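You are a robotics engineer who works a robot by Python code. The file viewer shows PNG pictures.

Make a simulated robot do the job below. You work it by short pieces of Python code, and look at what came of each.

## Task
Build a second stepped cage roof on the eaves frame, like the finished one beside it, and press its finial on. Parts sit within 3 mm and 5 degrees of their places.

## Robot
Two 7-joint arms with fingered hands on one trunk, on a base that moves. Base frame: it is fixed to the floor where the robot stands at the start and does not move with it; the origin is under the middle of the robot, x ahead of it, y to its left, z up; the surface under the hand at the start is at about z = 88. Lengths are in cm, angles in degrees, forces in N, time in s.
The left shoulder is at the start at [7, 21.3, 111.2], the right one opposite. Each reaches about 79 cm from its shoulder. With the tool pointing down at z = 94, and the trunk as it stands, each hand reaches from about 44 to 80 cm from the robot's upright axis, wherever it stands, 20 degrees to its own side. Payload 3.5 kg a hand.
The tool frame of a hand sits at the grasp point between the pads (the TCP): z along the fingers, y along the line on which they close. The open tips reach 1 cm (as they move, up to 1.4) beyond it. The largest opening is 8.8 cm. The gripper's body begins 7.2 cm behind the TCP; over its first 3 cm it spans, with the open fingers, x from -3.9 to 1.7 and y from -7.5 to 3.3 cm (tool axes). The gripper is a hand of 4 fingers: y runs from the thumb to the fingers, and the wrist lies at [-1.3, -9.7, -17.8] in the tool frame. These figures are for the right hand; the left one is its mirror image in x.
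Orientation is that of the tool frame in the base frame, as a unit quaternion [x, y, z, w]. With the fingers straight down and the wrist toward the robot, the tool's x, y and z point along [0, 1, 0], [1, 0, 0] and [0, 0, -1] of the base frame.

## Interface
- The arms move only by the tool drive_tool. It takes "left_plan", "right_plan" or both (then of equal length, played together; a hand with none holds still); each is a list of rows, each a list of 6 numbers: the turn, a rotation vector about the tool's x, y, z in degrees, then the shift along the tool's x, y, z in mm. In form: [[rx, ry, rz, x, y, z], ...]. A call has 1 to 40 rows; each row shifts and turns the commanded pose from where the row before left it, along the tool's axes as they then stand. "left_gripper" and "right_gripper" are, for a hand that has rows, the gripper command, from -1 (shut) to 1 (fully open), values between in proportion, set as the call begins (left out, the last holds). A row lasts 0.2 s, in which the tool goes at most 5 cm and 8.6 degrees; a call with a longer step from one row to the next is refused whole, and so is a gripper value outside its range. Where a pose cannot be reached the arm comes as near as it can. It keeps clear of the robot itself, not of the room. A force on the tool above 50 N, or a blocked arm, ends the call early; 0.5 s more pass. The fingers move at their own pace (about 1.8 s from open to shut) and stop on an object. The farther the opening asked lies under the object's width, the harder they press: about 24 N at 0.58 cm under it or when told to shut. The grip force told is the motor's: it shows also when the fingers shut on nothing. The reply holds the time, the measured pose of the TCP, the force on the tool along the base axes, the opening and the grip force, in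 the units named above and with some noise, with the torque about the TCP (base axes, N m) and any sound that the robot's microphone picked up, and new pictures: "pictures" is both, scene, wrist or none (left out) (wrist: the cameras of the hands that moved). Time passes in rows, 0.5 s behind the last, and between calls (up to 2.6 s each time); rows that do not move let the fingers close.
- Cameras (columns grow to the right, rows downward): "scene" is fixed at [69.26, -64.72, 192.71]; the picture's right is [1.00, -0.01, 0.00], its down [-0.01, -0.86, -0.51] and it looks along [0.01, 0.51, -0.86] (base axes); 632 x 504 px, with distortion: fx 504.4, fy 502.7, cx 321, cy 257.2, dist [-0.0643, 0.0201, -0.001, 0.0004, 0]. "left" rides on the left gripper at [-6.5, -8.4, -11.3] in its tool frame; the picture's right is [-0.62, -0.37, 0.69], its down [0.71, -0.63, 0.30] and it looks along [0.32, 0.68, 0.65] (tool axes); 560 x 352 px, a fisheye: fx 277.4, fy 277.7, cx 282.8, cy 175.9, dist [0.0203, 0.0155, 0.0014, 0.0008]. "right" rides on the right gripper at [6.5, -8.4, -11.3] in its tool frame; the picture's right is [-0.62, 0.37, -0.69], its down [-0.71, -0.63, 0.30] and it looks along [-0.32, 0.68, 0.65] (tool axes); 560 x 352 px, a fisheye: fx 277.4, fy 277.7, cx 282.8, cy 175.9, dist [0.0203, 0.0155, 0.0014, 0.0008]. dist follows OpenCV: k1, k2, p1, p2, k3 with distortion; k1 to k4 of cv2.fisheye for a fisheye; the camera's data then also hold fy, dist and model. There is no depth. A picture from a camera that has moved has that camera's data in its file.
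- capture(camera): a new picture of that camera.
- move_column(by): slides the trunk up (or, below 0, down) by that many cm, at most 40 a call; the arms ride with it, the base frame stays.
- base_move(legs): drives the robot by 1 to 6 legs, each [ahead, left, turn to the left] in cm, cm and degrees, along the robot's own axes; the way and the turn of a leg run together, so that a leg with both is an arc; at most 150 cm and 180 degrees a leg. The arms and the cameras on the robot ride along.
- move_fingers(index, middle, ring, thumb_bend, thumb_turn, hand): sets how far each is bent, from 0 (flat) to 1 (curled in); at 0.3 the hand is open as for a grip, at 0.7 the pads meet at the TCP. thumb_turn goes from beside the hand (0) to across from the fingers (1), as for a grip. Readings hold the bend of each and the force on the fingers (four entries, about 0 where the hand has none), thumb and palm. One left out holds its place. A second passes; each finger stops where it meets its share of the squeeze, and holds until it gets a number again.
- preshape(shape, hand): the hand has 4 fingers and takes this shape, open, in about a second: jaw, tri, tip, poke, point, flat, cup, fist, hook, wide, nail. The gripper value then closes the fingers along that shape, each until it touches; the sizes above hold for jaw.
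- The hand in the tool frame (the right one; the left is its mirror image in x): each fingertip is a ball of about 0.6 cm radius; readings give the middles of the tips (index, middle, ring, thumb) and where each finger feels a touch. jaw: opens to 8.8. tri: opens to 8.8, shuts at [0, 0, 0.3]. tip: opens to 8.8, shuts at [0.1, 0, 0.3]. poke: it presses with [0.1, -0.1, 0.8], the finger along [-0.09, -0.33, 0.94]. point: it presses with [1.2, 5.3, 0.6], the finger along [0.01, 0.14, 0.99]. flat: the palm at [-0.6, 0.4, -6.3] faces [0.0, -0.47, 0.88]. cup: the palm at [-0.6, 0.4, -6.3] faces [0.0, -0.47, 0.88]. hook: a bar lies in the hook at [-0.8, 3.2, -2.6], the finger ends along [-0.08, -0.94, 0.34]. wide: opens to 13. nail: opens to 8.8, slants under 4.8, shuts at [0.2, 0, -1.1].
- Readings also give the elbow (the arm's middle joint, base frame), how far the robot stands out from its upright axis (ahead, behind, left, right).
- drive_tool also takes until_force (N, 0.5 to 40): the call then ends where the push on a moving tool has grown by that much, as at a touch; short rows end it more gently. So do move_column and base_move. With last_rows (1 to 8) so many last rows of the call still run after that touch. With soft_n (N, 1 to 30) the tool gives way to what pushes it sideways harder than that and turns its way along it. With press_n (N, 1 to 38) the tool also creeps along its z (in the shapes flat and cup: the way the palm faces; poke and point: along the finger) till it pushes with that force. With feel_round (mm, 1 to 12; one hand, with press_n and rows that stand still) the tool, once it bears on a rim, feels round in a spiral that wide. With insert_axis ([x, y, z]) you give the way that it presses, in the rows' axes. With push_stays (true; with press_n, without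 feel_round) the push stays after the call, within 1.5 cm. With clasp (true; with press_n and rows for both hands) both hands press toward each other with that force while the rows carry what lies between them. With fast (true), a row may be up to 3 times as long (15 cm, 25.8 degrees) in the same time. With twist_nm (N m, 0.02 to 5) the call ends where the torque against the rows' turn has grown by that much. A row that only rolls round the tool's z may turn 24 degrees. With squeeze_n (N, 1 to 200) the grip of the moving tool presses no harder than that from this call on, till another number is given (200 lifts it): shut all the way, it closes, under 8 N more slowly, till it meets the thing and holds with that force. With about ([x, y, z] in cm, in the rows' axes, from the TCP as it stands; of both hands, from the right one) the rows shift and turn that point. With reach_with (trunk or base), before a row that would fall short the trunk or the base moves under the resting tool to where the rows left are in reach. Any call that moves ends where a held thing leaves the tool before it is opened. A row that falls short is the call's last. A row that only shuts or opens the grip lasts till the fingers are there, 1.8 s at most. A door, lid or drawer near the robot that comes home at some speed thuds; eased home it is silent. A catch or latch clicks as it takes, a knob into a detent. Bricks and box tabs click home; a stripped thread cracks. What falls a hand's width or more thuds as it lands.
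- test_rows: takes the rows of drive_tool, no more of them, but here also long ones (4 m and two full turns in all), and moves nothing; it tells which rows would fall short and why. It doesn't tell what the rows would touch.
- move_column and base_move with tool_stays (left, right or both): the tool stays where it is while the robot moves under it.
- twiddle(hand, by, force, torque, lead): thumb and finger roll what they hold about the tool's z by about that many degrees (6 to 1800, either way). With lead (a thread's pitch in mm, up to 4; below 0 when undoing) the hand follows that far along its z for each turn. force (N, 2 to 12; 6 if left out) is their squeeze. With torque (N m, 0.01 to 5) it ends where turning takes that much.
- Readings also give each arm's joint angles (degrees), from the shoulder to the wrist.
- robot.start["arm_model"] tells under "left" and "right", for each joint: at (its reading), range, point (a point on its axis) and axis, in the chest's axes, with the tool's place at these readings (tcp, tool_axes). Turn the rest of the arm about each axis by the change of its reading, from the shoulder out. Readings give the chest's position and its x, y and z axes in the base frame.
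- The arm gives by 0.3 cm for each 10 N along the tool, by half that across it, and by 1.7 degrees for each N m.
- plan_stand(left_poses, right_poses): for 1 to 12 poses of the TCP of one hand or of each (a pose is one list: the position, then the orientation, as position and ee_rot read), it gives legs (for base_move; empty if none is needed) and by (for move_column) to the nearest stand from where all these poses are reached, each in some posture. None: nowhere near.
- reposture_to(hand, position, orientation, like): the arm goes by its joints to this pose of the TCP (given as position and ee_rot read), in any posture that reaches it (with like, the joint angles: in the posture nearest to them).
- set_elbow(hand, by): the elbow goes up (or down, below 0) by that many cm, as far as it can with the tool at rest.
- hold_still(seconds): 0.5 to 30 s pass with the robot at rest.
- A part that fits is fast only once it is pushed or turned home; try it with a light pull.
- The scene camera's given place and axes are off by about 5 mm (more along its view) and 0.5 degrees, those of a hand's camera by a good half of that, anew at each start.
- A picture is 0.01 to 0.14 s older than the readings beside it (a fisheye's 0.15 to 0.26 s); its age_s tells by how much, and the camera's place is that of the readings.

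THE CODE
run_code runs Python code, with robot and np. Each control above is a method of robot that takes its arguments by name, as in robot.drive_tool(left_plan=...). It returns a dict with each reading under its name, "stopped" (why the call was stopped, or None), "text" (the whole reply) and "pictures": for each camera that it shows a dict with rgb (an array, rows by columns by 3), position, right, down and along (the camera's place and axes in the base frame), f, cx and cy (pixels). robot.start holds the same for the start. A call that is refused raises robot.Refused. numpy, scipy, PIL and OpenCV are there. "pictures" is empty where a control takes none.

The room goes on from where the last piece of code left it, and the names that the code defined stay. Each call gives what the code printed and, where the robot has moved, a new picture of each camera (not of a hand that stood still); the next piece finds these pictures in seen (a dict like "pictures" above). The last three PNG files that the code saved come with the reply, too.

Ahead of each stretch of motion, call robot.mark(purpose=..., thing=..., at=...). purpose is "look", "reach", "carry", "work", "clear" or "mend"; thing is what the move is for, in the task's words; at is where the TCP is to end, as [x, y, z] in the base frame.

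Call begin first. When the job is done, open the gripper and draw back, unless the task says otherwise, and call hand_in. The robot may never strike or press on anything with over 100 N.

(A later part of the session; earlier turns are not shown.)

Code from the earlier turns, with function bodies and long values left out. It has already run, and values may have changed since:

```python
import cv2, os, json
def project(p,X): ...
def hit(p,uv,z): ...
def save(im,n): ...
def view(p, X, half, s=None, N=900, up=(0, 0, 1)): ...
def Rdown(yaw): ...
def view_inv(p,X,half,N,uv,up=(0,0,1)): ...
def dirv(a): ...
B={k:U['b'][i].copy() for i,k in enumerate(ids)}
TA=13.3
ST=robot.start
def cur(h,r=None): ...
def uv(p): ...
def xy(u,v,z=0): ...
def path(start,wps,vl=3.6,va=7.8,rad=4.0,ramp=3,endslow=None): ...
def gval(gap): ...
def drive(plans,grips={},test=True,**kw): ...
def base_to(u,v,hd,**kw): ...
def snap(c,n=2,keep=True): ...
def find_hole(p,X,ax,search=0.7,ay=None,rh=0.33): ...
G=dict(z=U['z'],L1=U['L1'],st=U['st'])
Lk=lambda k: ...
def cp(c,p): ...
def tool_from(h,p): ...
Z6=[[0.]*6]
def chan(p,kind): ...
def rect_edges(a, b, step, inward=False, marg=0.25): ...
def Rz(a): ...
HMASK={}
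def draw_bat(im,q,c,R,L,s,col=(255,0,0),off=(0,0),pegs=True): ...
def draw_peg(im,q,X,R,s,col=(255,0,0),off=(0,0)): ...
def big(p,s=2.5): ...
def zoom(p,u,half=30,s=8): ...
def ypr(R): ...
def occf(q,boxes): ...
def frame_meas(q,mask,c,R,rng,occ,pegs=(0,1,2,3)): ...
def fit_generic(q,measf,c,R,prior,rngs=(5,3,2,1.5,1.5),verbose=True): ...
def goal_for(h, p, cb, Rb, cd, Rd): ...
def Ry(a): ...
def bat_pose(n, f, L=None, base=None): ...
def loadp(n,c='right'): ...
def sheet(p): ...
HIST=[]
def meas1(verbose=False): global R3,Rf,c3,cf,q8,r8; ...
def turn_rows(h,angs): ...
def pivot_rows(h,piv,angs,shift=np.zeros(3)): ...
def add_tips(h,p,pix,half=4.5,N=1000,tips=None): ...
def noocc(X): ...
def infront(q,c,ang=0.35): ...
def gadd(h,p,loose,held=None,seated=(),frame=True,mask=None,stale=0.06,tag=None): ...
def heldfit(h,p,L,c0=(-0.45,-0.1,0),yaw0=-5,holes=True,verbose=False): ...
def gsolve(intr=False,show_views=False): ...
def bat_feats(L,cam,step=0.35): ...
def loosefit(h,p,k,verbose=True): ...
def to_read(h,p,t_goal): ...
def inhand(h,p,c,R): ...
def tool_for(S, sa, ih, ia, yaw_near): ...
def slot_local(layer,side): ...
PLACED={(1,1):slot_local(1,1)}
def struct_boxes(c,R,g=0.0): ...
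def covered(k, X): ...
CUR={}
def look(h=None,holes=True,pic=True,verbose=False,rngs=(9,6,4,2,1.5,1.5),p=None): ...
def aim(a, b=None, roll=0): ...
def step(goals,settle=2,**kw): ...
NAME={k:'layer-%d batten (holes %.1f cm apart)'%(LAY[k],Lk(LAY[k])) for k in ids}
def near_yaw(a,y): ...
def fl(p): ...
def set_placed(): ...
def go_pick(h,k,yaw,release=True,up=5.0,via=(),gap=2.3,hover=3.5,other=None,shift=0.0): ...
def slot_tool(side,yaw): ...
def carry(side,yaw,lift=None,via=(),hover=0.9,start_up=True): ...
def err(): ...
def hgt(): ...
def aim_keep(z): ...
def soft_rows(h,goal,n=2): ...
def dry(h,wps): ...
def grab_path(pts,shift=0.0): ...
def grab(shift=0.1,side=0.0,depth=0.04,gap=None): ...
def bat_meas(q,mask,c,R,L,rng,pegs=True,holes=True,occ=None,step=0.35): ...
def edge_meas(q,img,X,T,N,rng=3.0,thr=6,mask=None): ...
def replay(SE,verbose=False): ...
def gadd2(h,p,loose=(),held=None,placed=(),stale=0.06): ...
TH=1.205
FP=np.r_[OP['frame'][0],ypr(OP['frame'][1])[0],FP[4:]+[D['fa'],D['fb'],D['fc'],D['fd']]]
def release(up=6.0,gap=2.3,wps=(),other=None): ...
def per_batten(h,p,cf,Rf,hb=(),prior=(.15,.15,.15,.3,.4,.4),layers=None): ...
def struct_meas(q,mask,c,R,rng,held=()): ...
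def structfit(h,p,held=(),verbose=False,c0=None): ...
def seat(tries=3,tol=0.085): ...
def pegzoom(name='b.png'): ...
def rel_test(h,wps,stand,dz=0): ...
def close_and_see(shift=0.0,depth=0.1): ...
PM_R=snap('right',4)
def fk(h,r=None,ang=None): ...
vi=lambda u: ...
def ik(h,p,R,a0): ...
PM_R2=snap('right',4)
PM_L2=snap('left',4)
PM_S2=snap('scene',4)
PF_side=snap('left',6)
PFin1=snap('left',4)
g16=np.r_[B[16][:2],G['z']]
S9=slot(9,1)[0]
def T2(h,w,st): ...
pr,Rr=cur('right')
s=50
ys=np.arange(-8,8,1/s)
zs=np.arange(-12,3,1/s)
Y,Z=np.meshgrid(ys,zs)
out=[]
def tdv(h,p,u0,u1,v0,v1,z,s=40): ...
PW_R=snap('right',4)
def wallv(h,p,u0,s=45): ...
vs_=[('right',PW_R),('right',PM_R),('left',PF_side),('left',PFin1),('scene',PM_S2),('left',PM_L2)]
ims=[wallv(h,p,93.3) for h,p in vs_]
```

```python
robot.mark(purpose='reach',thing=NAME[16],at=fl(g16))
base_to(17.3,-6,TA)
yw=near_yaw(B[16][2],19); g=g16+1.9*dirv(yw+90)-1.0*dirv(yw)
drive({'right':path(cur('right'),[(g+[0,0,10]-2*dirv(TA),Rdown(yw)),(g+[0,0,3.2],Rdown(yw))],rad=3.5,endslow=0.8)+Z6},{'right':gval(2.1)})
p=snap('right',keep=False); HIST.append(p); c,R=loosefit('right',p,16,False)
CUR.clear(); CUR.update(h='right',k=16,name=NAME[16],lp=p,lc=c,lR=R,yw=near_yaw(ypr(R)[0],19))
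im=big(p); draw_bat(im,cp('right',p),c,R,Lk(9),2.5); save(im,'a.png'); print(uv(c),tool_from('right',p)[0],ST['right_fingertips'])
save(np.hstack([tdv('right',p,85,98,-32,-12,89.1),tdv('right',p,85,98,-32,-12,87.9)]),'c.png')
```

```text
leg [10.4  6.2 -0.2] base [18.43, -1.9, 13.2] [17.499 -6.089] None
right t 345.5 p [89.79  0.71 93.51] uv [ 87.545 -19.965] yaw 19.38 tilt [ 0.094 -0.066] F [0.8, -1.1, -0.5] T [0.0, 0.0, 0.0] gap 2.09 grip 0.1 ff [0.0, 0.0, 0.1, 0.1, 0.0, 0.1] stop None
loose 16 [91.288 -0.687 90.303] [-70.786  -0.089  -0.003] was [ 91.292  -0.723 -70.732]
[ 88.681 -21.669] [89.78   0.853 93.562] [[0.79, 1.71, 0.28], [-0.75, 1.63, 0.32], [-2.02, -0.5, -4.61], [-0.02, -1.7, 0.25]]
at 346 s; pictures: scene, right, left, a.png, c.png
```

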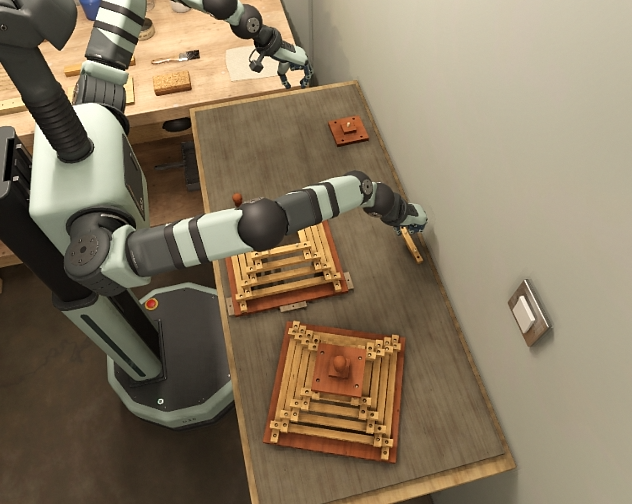

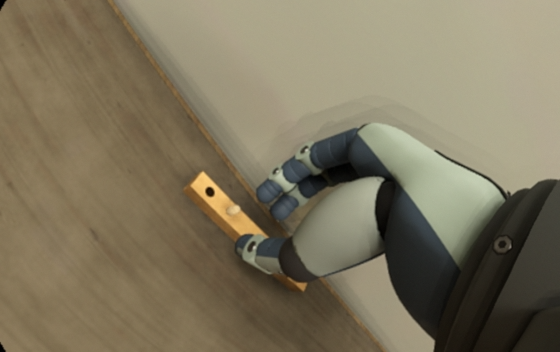

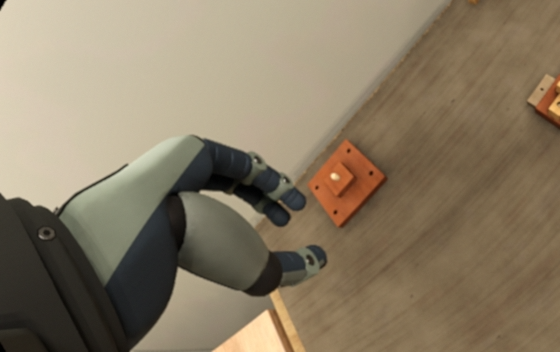

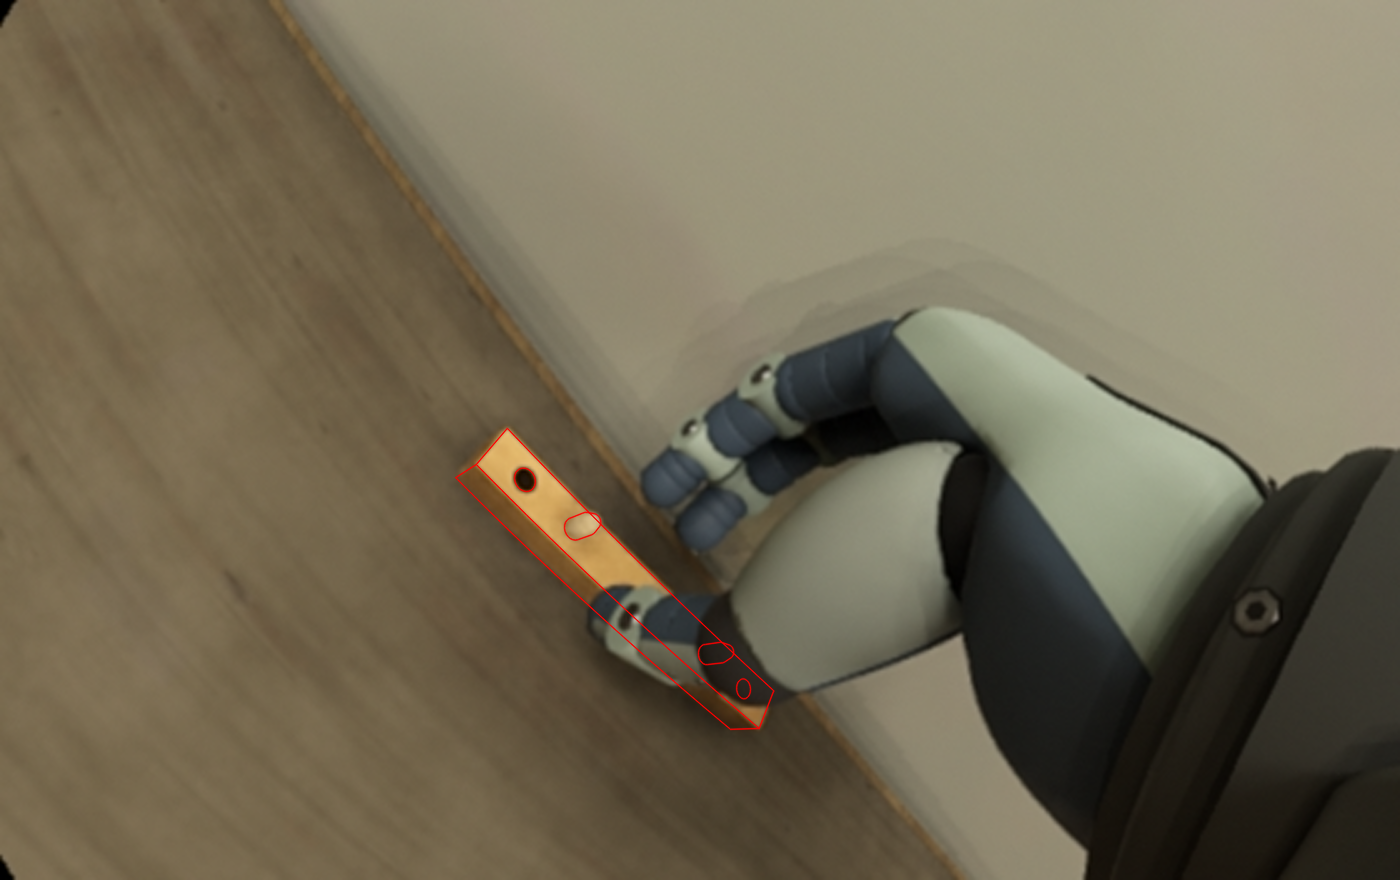

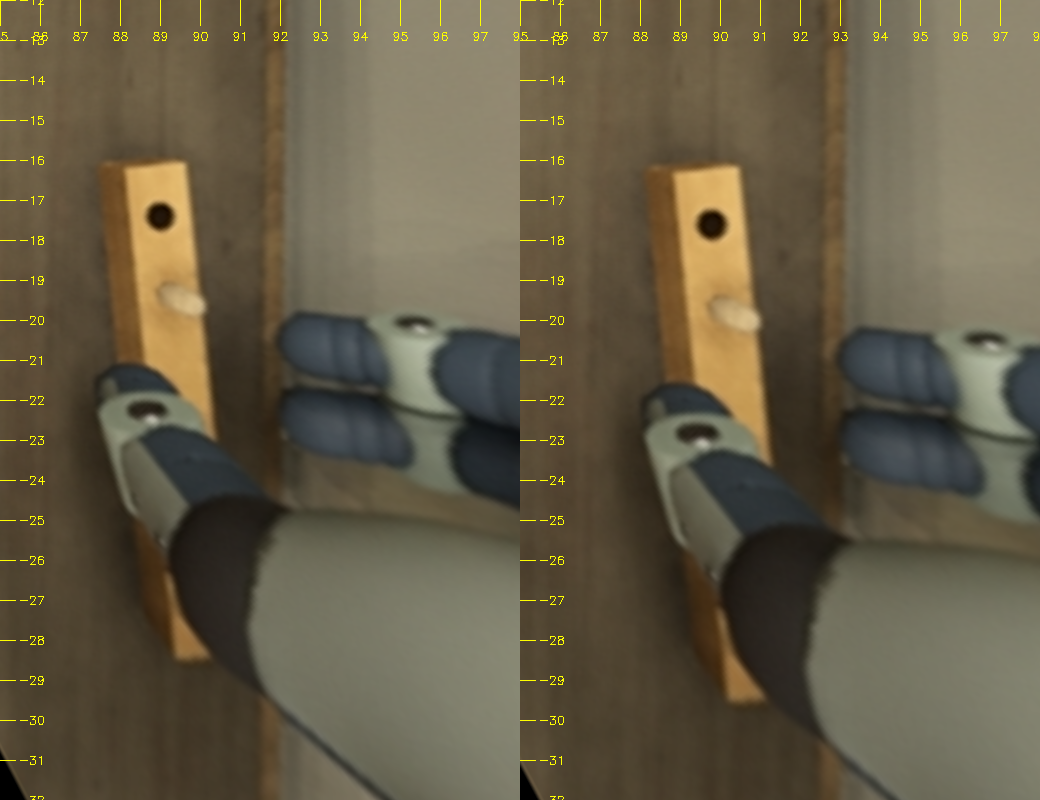

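```python
PC1=snap('left',4)
if grab(shift=2.0,side=-0.08,depth=-0.03):
    p0,R0=cur('right')
    carry(1,13,start_up=False,via=[(p0+[0,0,5]-1.2*dirv(TA),R0),(xy(78,-17.5,106.5),Rdown(16))]); pegzoom()
```

```text
right t 347.6 p [90.63  1.   90.34] uv [ 88.429 -19.876] yaw 19.38 tilt [ 0.187 -0.132] F [-0.8, 0.4, 0.1] T [-0.02, -0.02, -0.01] gap 2.09 grip 0.0 ff [0.0, 0.0, 0.0, 0.0, 0.0, 0.0] stop None
right t 348.9 p [90.63  1.01 90.36] uv [ 88.432 -19.866] yaw 19.38 tilt [ 0.187 -0.132] F [-0.7, -0.2, 0.7] T [0.01, 0.0, -0.01] gap 0.86 grip 9.8 ff [4.2, 5.2, 0.0, 0.1, 9.6, 0.1] stop None
  in hand [-2.049 -0.018  0.043] [-1.436 -0.355  0.396] [[0.7, 1.15, 0.23], [-0.81, 1.07, 0.41], [-2.13, -0.63, -4.97], [-0.01, -1.18, 0.33]]
right t 352.6 p [ 63.    -0.88 102.71] uv [ 61.108 -15.35 ] yaw 14.06 tilt [-0.805 -0.099] F [0.5, -0.5, -0.2] T [0.02, 0.0, -0.02] gap 0.87 grip 9.5 ff [4.1, 5.5, 0.0, 0.1, 9.7, 0.0] stop None
  in hand [-2.013 -0.063  0.058] [-3.85  -2.095  2.152] | ends(along,across,height) + [ 0.334 -0.117  1.009] - [0.349 0.288 0.684] roll 1.6 | roof off [-0.145 -0.082 -0.084]
at 353 s; pictures: scene, right, a.png, b.png
```

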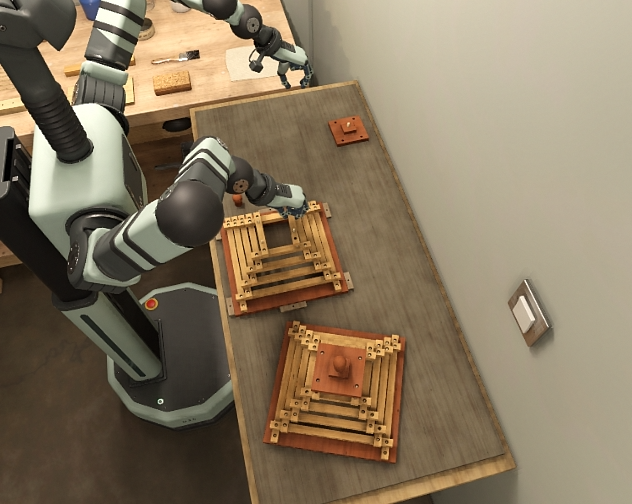

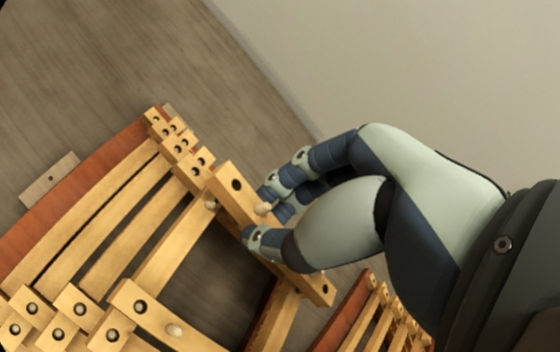

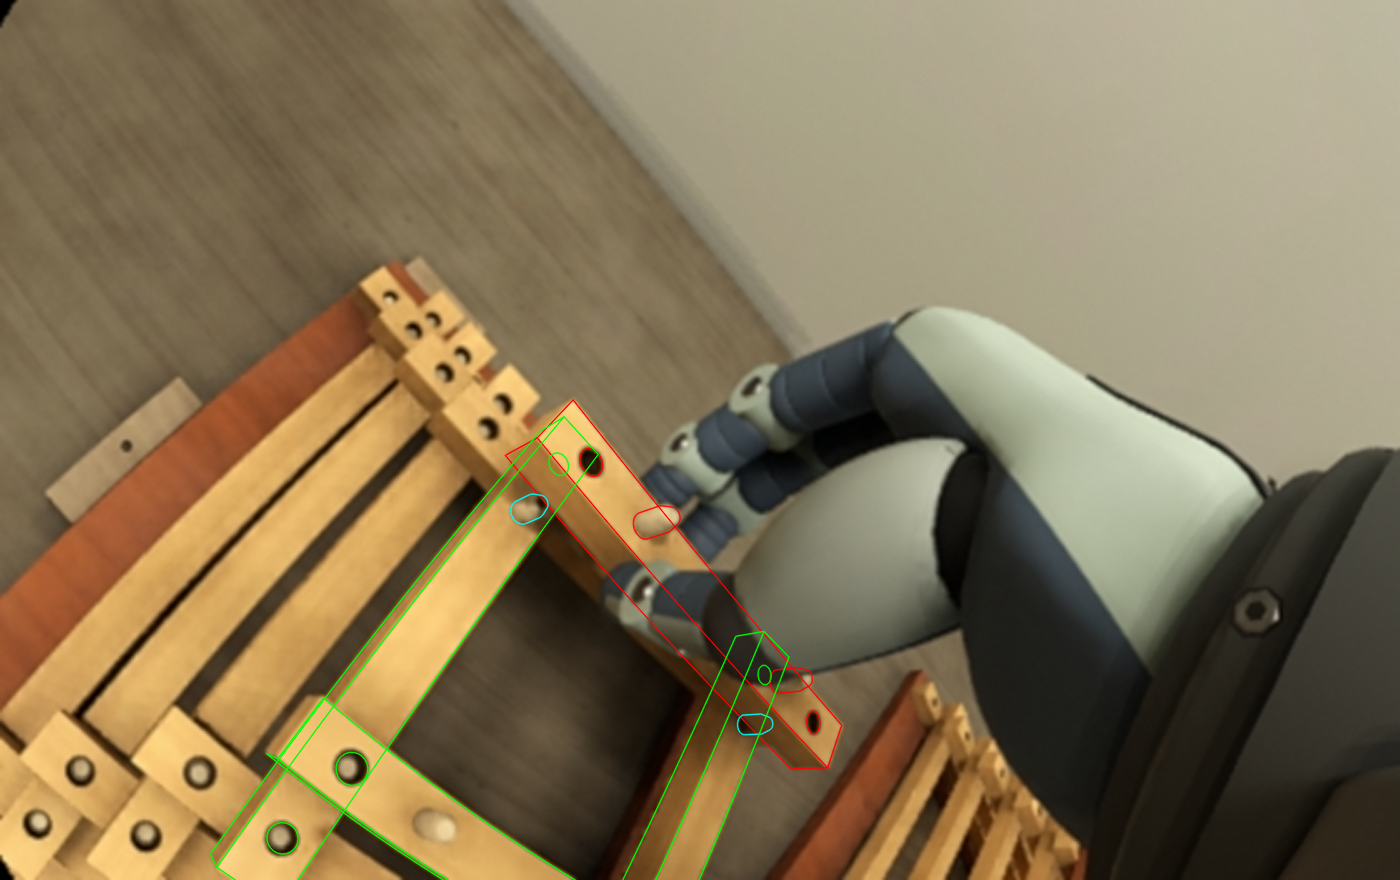

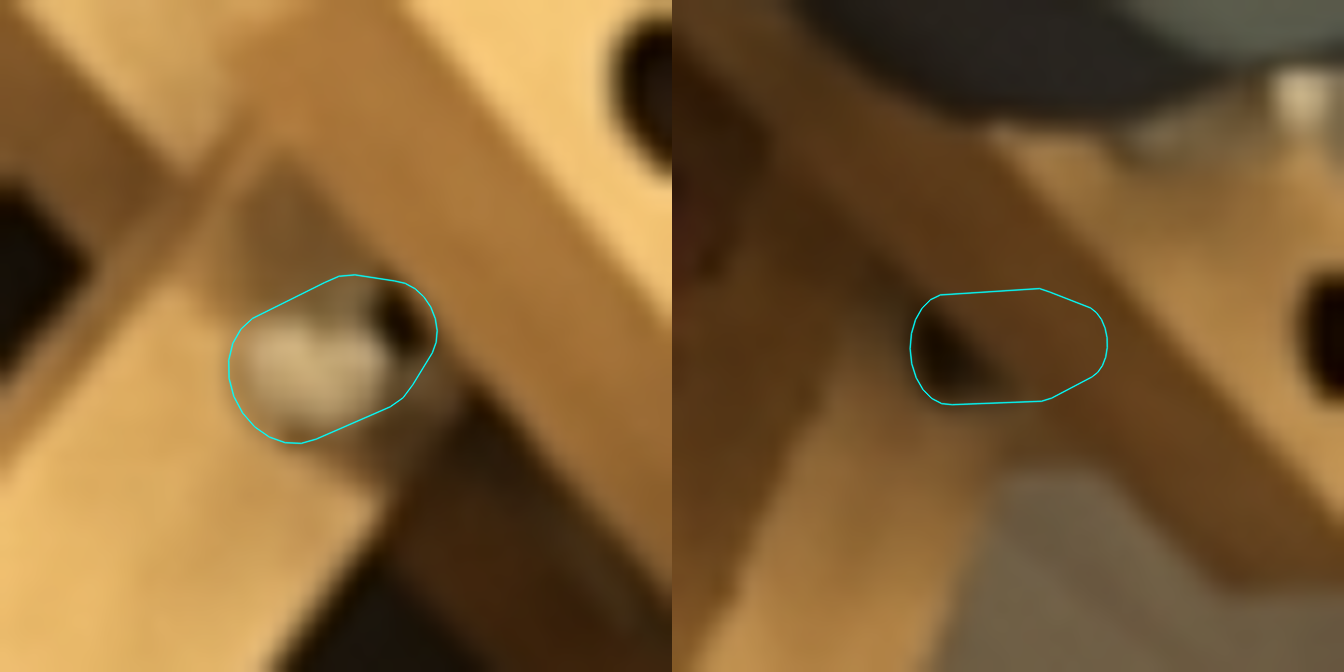

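```python
ok=seat()
```

```text
right t 353.5 p [ 63.06  -1.39 102.3 ] uv [ 61.049 -15.86 ] yaw 16.84 tilt [-0.339 -1.033] F [-0.6, -0.5, -0.5] T [0.0, 0.0, 0.01] gap 1.01 grip 10.0 ff [4.5, 5.2, 0.1, 0.0, 9.5, 0.1] stop None
  in hand [-2.016 -0.057  0.065] [-3.903 -2.084  1.95 ] | ends(along,across,height) + [-0.08  -0.047  0.32 ] - [-0.079 -0.086  0.169] roll 1.6 | roof off [-0.24   0.015  0.022]
right t 355.4 p [ 63.05  -1.21 100.96] uv [ 61.081 -15.682] yaw 16.84 tilt [-0.339 -1.033] F [0.3, 0.3, 0.7] T [0.0, 0.01, 0.02] gap 1.03 grip 9.7 ff [4.4, 5.7, 0.0, 0.0, 9.9, 0.0] stop None
  in hand [-2.043 -0.12  -0.009] [-3.194 -1.452  0.95 ] | ends(along,across,height) + [-0.018  0.077 -0.879] - [-0.017 -0.062 -0.928] roll 0.7 | roof off [-0.155 -0.091 -0.049]
SEATED
at 355 s; pictures: scene, right, a.png
```

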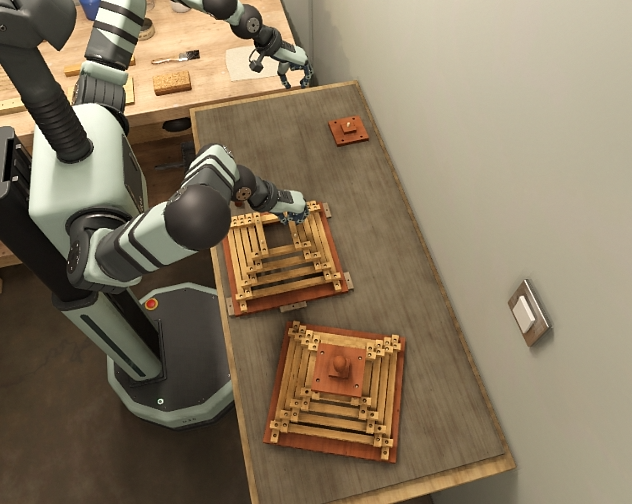

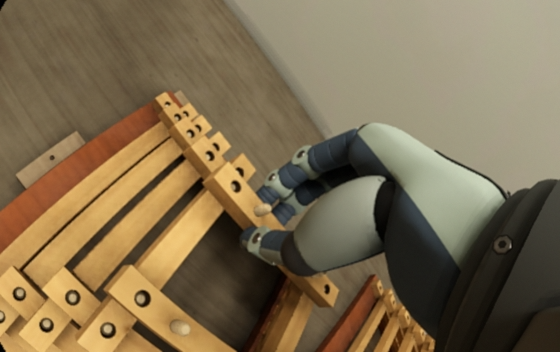

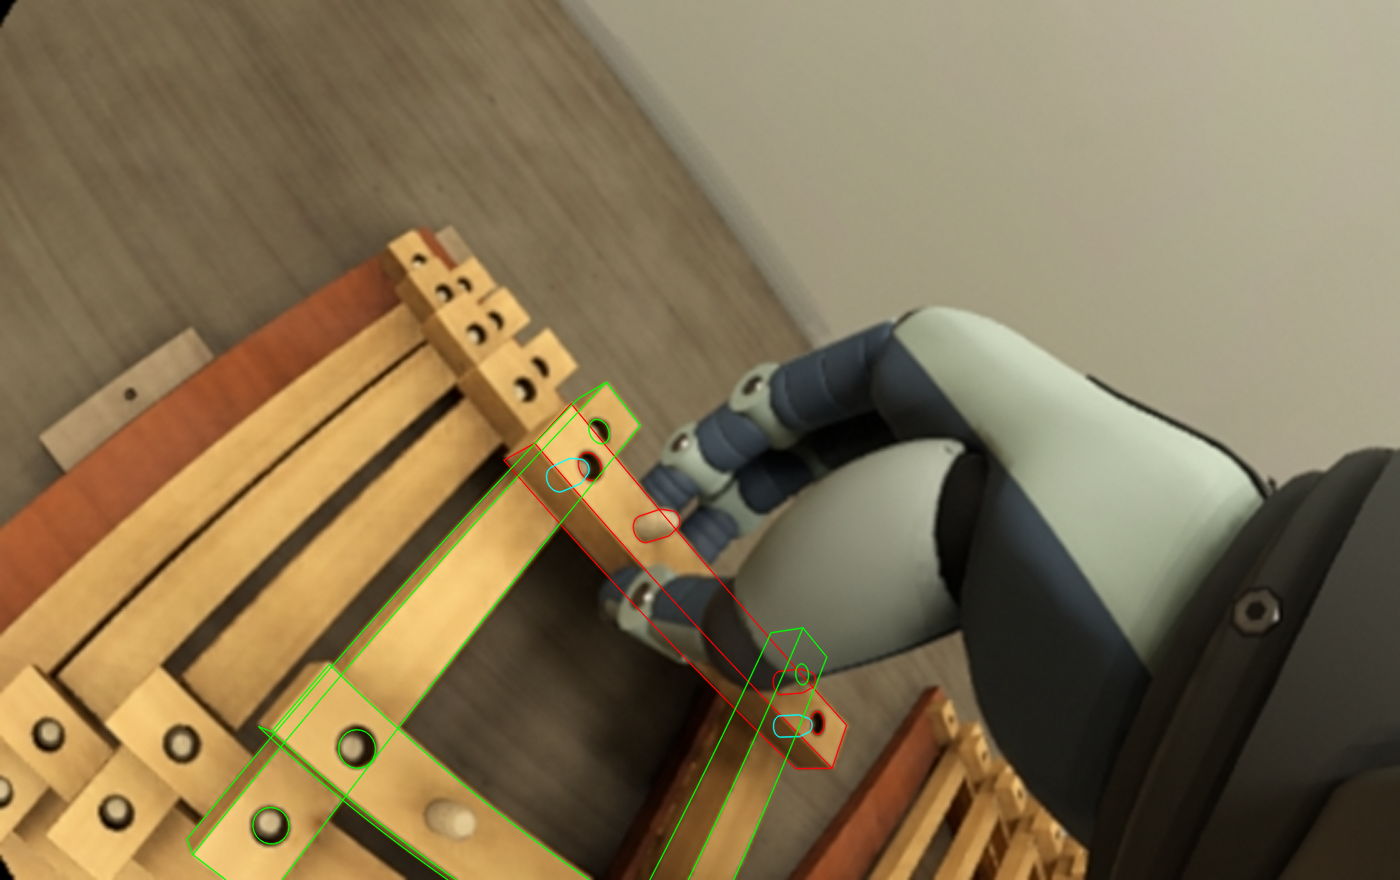

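```python
set_placed()
q=cp('left',PC1); save(view(q,xy(84.3,17.6,90.6),7),'b.png')
p0,R0=cur('right')
for u,v,z,yw in [(54,-33,108,58),(56,-34,108,58),(58,-35,109,63),(56,-35,110,70)]:
    print(u,v,z,yw,dry('right',[(p0+[0,0,6],R0),(xy(u,v,z),Rdown(yw))])[:150])
```

```text
54 -33 108 58 every row is in reach
56 -34 108 58 every row is in reach
58 -35 109 63 every row is in reach
56 -35 110 70 every row is in reach
at 355 s; pictures: scene, b.png
```

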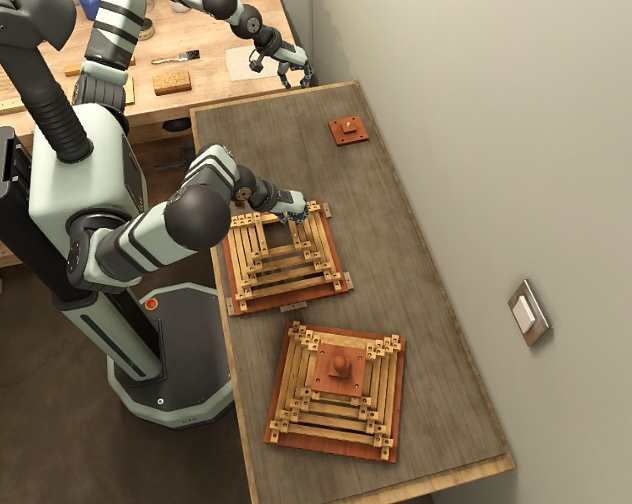

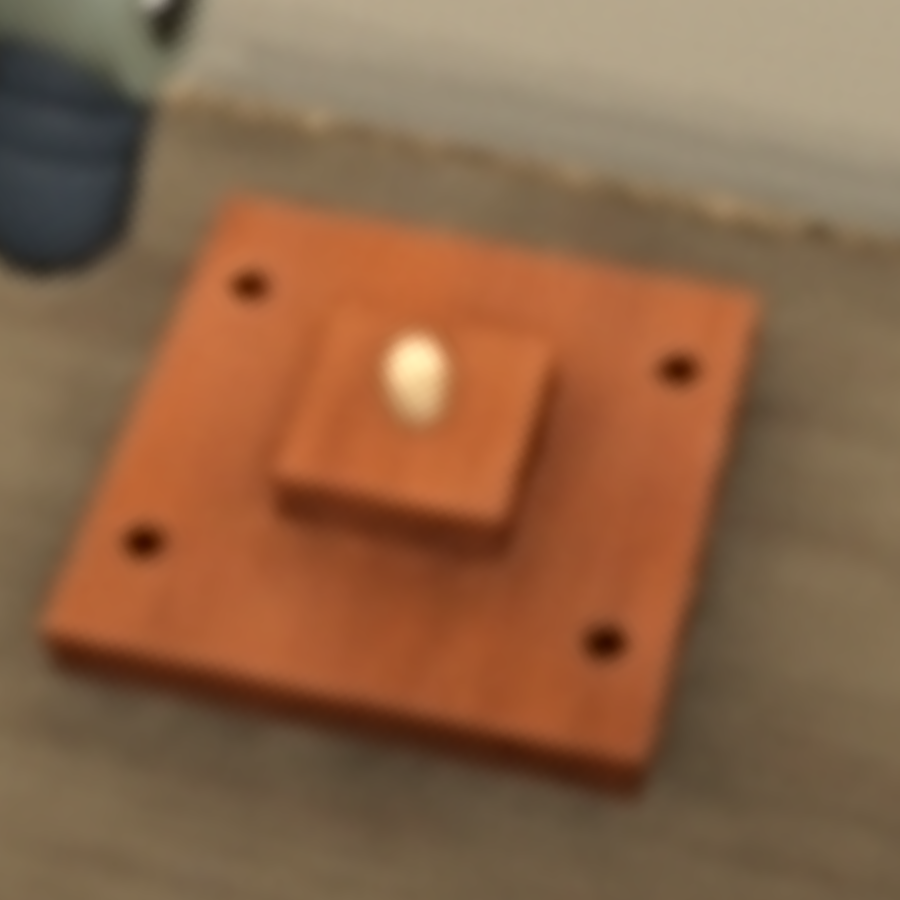

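```python
CP=dict(a=4.5,t=1.2,b=1.75,hb=1.0)
CH=np.array([[sx*3.6,sy*2.7,0] for sx in (1,-1) for sy in (1,-1)])
def cap_boxes(c,R,g=0.1):
    return [(c-R[:,2]*CP['t']/2,R,np.array([CP['a']+g,CP['a']+g,CP['t']/2+g])),(c+R[:,2]*CP['hb']/2,R,np.array([CP['b']+g,CP['b']+g,CP['hb']/2+g]))]
def cap_meas(q,mask,c,R,rng,holes=True,occ=None):
    cl=R.T@(q['position']-c); out=[]
    X,T,N=rect_edges(CP['a'],CP['a'],0.35); near=(N@cl)>CP['a']
    ob=occf(q,[(c+R[:,2]*0.7,R,np.array([CP['b']+.15,CP['b']+.15,0.5]))])
    def add(X,T,N,ch,k,w,thr=5,o=None):
        if not len(X): return
        W=X@R.T+c; ok,u,n,b=edge_meas(q,chan(q,ch),W,T@R.T,N@R.T,rng,thr,mask)
        if o is not None: ok&=~o(W)
        if occ is not None: ok&=~occ(W)
        out.append((X[ok],u[ok],n[ok],np.full(ok.sum(),w),np.full(ok.sum(),k)))
    add(X[~near],T[~near],N[~near],'red',0,0.8,5,ob)
    wide=np.abs(((project(q,(X-[0,0,CP['t']])@R.T+c)-project(q,X@R.T+c))*(lambda t:np.stack([t[:,1],-t[:,0]],1)/np.linalg.norm(t,axis=1)[:,None])(project(q,(X+.02*T)@R.T+c)-project(q,X@R.T+c))).sum(1))>3
    m=near&wide; add(X[m],T[m],N[m],'R',1,1.0)
    X,T,N=rect_edges(CP['b'],CP['b'],0.3); m=(N@cl)>CP['b']+3; add(X[m]+[0,0,CP['hb']],T[m],N[m],'R',3,0.6)
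    for hl in CH:
        W=c+R@hl; uu=project(q,W)[0]
        if holes and 3<uu[0]<q['rgb'].shape[1]-4 and 3<uu[1]<q['rgb'].shape[0]-4 and (mask is None or not mask[int(uu[1]),int(uu[0])]) and not ob(W[None])[0] and (occ is None or not occ(W[None])[0]):
            f=find_hole(q,W,R[:,0],0.12*rng+0.1,R[:,1])
            if f: out.append((np.array([hl,hl]),np.array([f[0],f[0]]),np.eye(2),np.array([3.,3.]),np.array([5,5])))
    return [np.concatenate(a) for a in zip(*out)]
def draw_cap(im,q,c,R,s,col=(0,255,0),off=(0,0)):
    def line(P):
        P=np.array(P,float); P=np.concatenate([np.linspace(a,b,12) for a,b in zip(P[:-1],P[1:])])
        u=(project(q,P@R.T+c)-off+0.5)*s-0.5; cv2.polylines(im,[(u*16).astype(np.int32)],False,col,1,cv2.LINE_AA,4)
    sq=lambda a,z:[[a,a,z],[a,-a,z],[-a,-a,z],[-a,a,z],[a,a,z]]
    line(sq(CP['a'],0)); line(sq(CP['b'],CP['hb'])); cl=R.T@(q['position']-c); sx,sy=np.sign(cl[:2])
    for a,z in ((CP['a'],-CP['t']),(CP['b'],0)): line([[-sx*a,sy*a,z],[sx*a,sy*a,z],[sx*a,-sy*a,z]])
    th=np.linspace(0,2*np.pi,16)
    for hl in CH: line([hl+[0.3*np.cos(w),0.3*np.sin(w),0] for w in th])
q=cp('left',PC1); X0=xy(84.3,17.6,90.6)
Hh=hit(q,np.array([view_inv(q,X0,7,900,u) for u in ([249,286],[678,369],[603,641],[143,540])]),G['z']); print(Hh,[np.linalg.norm(Hh[i]-Hh[(i+1)%4]) for i in range(4)])
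d=Hh[0]-Hh[1]+Hh[3]-Hh[2]; c0=Hh.mean(0); R0=Rz(np.degrees(np.arctan2(d[1],d[0])))
cc,Rc=fit_generic(q,lambda c,R,g:cap_meas(q,HMASK['left'],c,R,g),c0,R0,(.5,.5,.3,.15,.15,3),rngs=(3,2,1.5,1.5))
print(cc,uv(cc),ypr(Rc))
im,off=zoom(PC1,project(q,cc)[0],50,10); draw_cap(im,q,cc,Rc,10,off=off); save(im,'b.png')
```

```text
[[79.545 41.224 90.283]
 [81.451 34.245 90.283]
 [76.2   32.886 90.283]
 [74.366 39.858 90.283]] [np.float64(7.2346923016787406), np.float64(5.424589665753068), np.float64(7.209776509950421), np.float64(5.3558630413972015)]
   k0:n50 0.03/0.06 k1:n25 0.06/0.07 k3:n22 -0.73/0.73 k5:n8 -0.00/0.13
   x [-0.075  0.299  0.356 -0.14   0.155 -0.117] sd [0.013 0.032 0.043 0.11  0.131 0.099]
[77.622 36.904 90.639] [84.029 18.057] [104.887   0.155  -0.14 ]
at 355 s; pictures: b.png
```

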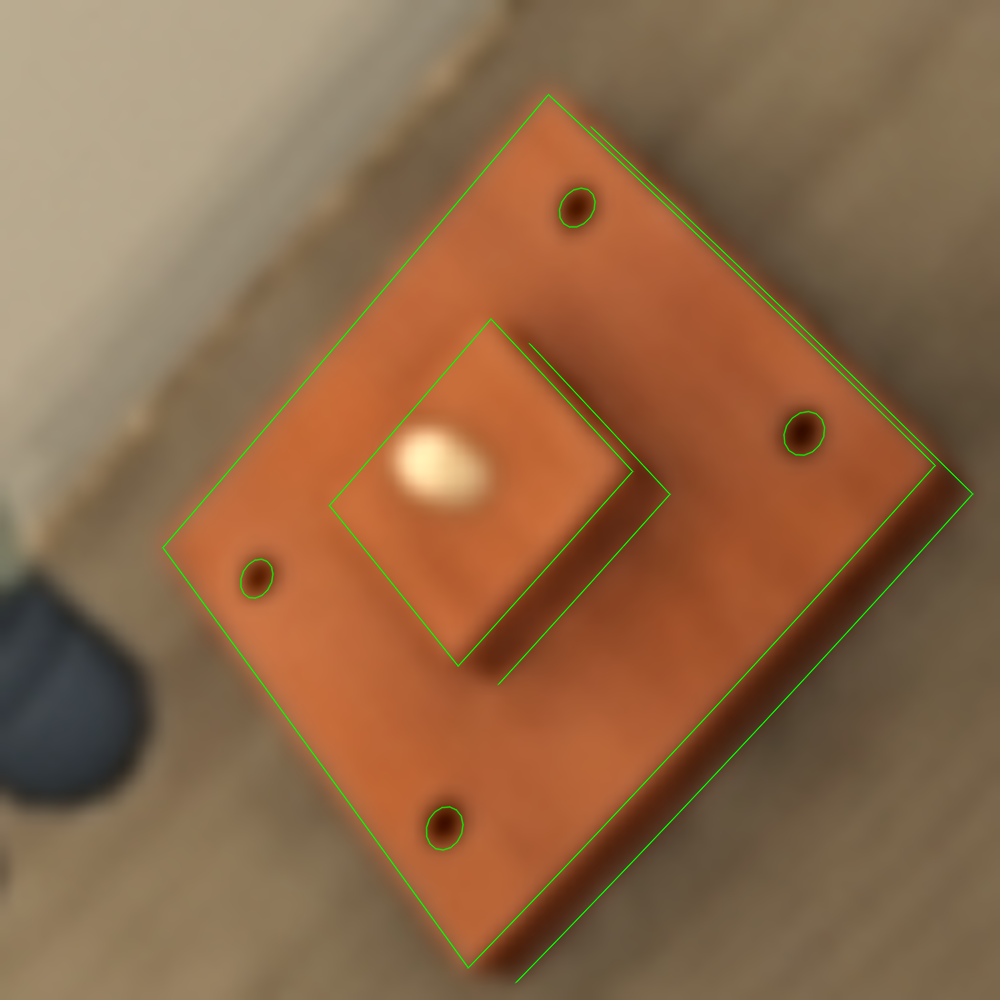

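```python
CAPN='cap plate'
capc=c0.copy(); capyaw=14.9
p0,R0=cur('right'); park=(xy(55,-34,108.5),Rdown(58))
robot.mark(purpose='clear',thing=CUR['name'],at=fl(park[0]))
drive({'right':Z6},{'right':gval(2.3)},test=False)
robot.mark(purpose='reach',thing=CAPN,at=fl(capc+[0,0,1.1]))
drive({'right':path(cur('right'),[(p0+[0,0,6],R0),park],rad=3.5),'left':path(cur('left'),[(capc+[0,0,10],Rdown(capyaw)),(capc+[0,0,4.6],Rdown(capyaw))],rad=3.5,endslow=0.8)+Z6*2},{'left':gval(4.8)})
PC2=snap('left',3); PT_R=snap('right',4)
q=cp('left',PC2)
cc,Rc=fit_generic(q,lambda c,R,g:cap_meas(q,HMASK['left'],c,R,g),capc,Rz(104.9),(.5,.5,.15,.15,.15,3),rngs=(7,5,3,2,1.5,1.5))
print(cc,uv(cc),ypr(Rc),ST['left_fingertips'])
im=big(PC2); draw_cap(im,q,cc,Rc,2.5); save(im,'a.png')
```

```text
right t 356.9 p [ 63.15  -1.18 101.02] uv [ 61.185 -15.676] yaw 16.26 tilt [-0.39  -1.283] F [-0.1, 0.0, -0.3] T [0.01, -0.03, 0.01] gap 2.13 grip 0.1 ff [0.1, 0.0, 0.1, 0.0, 0.0, 0.1] stop None
right t 360.2 p [ 61.45 -20.34 108.27] uv [ 55.123 -33.931] yaw 57.95 tilt [-0.032 -0.11 ] F [-0.2, -0.5, 0.3] T [0.02, 0.0, -0.01] gap 2.13 grip 0.0 ff [0.1, 0.1, 0.1, 0.0, 0.0, 0.1] stop None
left t 360.2 p [77.87 37.04 94.83] uv [84.302 18.133] yaw 14.54 tilt [0.07  0.091] F [0.9, -0.1, 0.2] T [-0.03, 0.0, -0.02] gap 4.72 grip 0.1 ff [0.0, 0.0, 0.0, 0.0, 0.0, 0.1] stop None
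   k0:n22 -0.01/0.07 k1:n25 0.04/0.10 k3:n20 -0.57/0.57 k5:n6 -0.27/0.60
   x [-0.022  0.242  0.344 -0.171  0.191 -0.055] sd [0.011 0.007 0.018 0.115 0.124 0.076]
[77.663 36.97  90.627] [84.085 18.112] [104.845   0.191  -0.171] [[-0.83, 3.05, 0.39], [0.68, 2.97, 0.27], [2.13, -0.55, -4.6], [-0.03, -2.97, 0.24]]
at 360 s; pictures: scene, right, left, a.png
```

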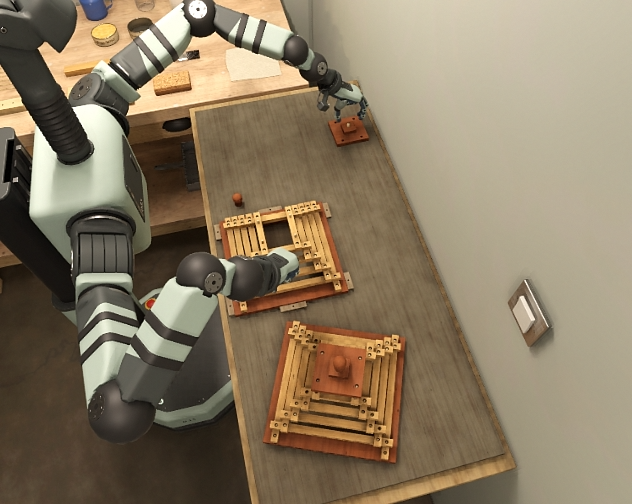

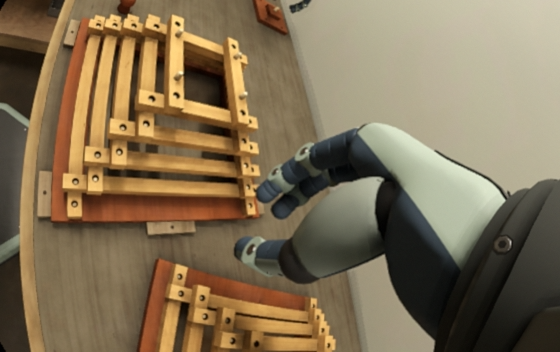

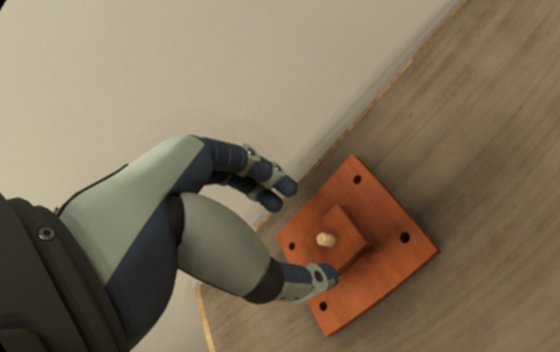

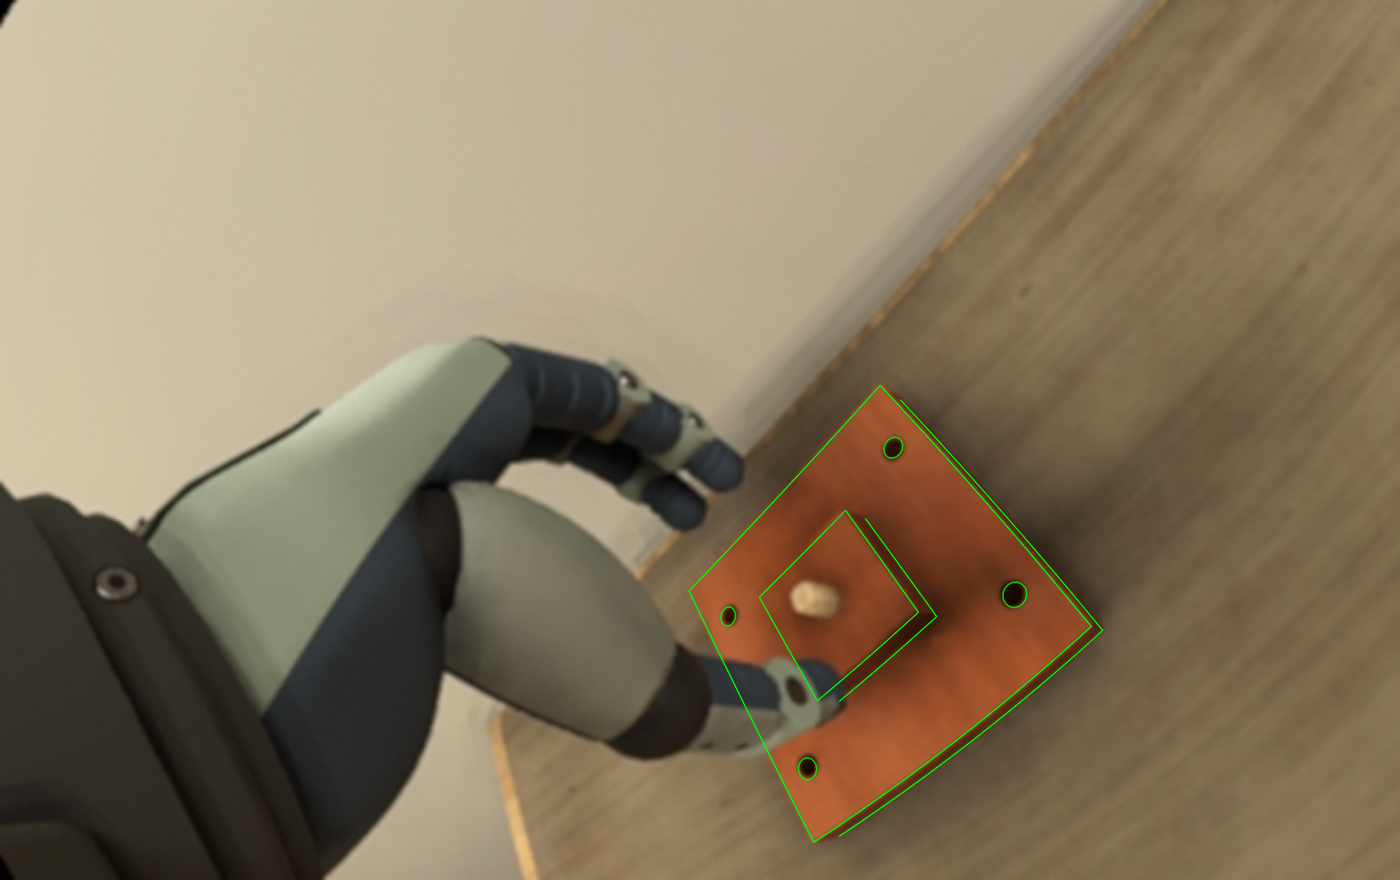

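```python
def polymask(polys,s=2.5,dil=3):
    m=np.zeros((352,560),np.uint8)
    for P in polys: cv2.fillPoly(m,[np.round(np.array(P)/s).astype(np.int32)],1)
    return cv2.dilate(m,np.ones((2*dil+1,2*dil+1),np.uint8))>0
MC2=polymask([[(0,480),(150,520),(460,335),(620,355),(745,450),(745,490),(700,530),(600,490),(520,470),(640,580),(700,650),(830,655),(845,705),(760,755),(640,760),(450,670),(320,880),(0,880)]])
q=cp('left',PC2)
def holefit(q,c,R,mask,prior=(.5,.5,.5,.1,.1,3)):
    def mf(c,R,g):
        m=cap_meas(q,mask,c,R,g); return [a[m[4]==5] for a in m]
    return fit_generic(q,mf,c,R,prior,rngs=(3,2,1.5))
ch,Rh=holefit(q,cc,Rz(104.9),MC2); print(ch,ypr(Rh))
m=cap_meas(q,MC2,ch,Rh,3)
for k in (0,1,3):
    sel=m[4]==k; z=CP['hb'] if k==3 else 0
    Wl=(hit(q,m[1][sel],ch[2]+z)-ch)@Rh; X=m[0][sel]; a=CP['b'] if k==3 else CP['a']
    for ax in (0,1):
        for s in (-1,1):
            e=np.isclose(X[:,ax],s*a)
            if e.sum()>2: print(k,'xy'[ax],s,e.sum(),np.median(Wl[e,ax]).round(3),np.std(Wl[e,ax]).round(3))
save(view(q,ch+[0,0,1],3.2),'b.png')
qr=cp('right',PT_R); CUR['slot']=(10,0)
cfR,RfR=structfit('right',PT_R,(),True); print(cfR-FP[:3],ypr(RfR))
im,off=zoom(PT_R,project(qr,cfR+[0,0,11])[0],60,9)
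for hl in CH: draw_peg(im,qr,cfR+RfR@(hl+[0,0,9*TH]),RfR,9,(0,255,255),off)
for (kk,ss),(a,b) in PLACED.items():
    if kk==9: draw_bat(im,qr,cfR+RfR@a,RfR@b,Lk(kk),9,(0,255,0),off,pegs=False)
save(im,'c.png')
```

```text
k5:n8 0.00/0.02
   x [ 0.08  -0.158 -0.265  0.027 -0.01  -0.019] sd [0.006 0.009 0.016 0.081 0.08  0.048]
[77.795 37.088 90.362] [104.881  -0.01    0.027]
0 x 1 13 4.574 0.019
0 y -1 25 -4.566 0.011
1 y 1 25 4.604 0.008
3 x -1 11 -1.727 0.017
3 y 1 8 1.71 0.009
   k0:n327 -0.08/0.22 k1:n221 -0.04/0.14 k3:n105 -0.05/0.22 k6:n51 -0.24/0.39 k7:n117 -0.12/0.65 k8:n47 -0.21/0.34
   x [ 0.172 -0.118 -0.273 -0.162 -0.054 -0.674] sd [0.008 0.009 0.009 0.036 0.033 0.032]
   k0:n33 -0.08/0.12 k1:n47 -0.01/0.09 k3:n20 -0.15/0.41 k6:n51 -0.24/0.33 k8:n11 -0.03/0.12
   x [-0.003  0.032  0.002 -0.033  0.026 -0.045] sd [0.008 0.012 0.009 0.028 0.028 0.046]
[ 0.184 -0.045 -0.271] [12.255 -0.029 -0.195]
at 360 s; pictures: b.png, c.png
```

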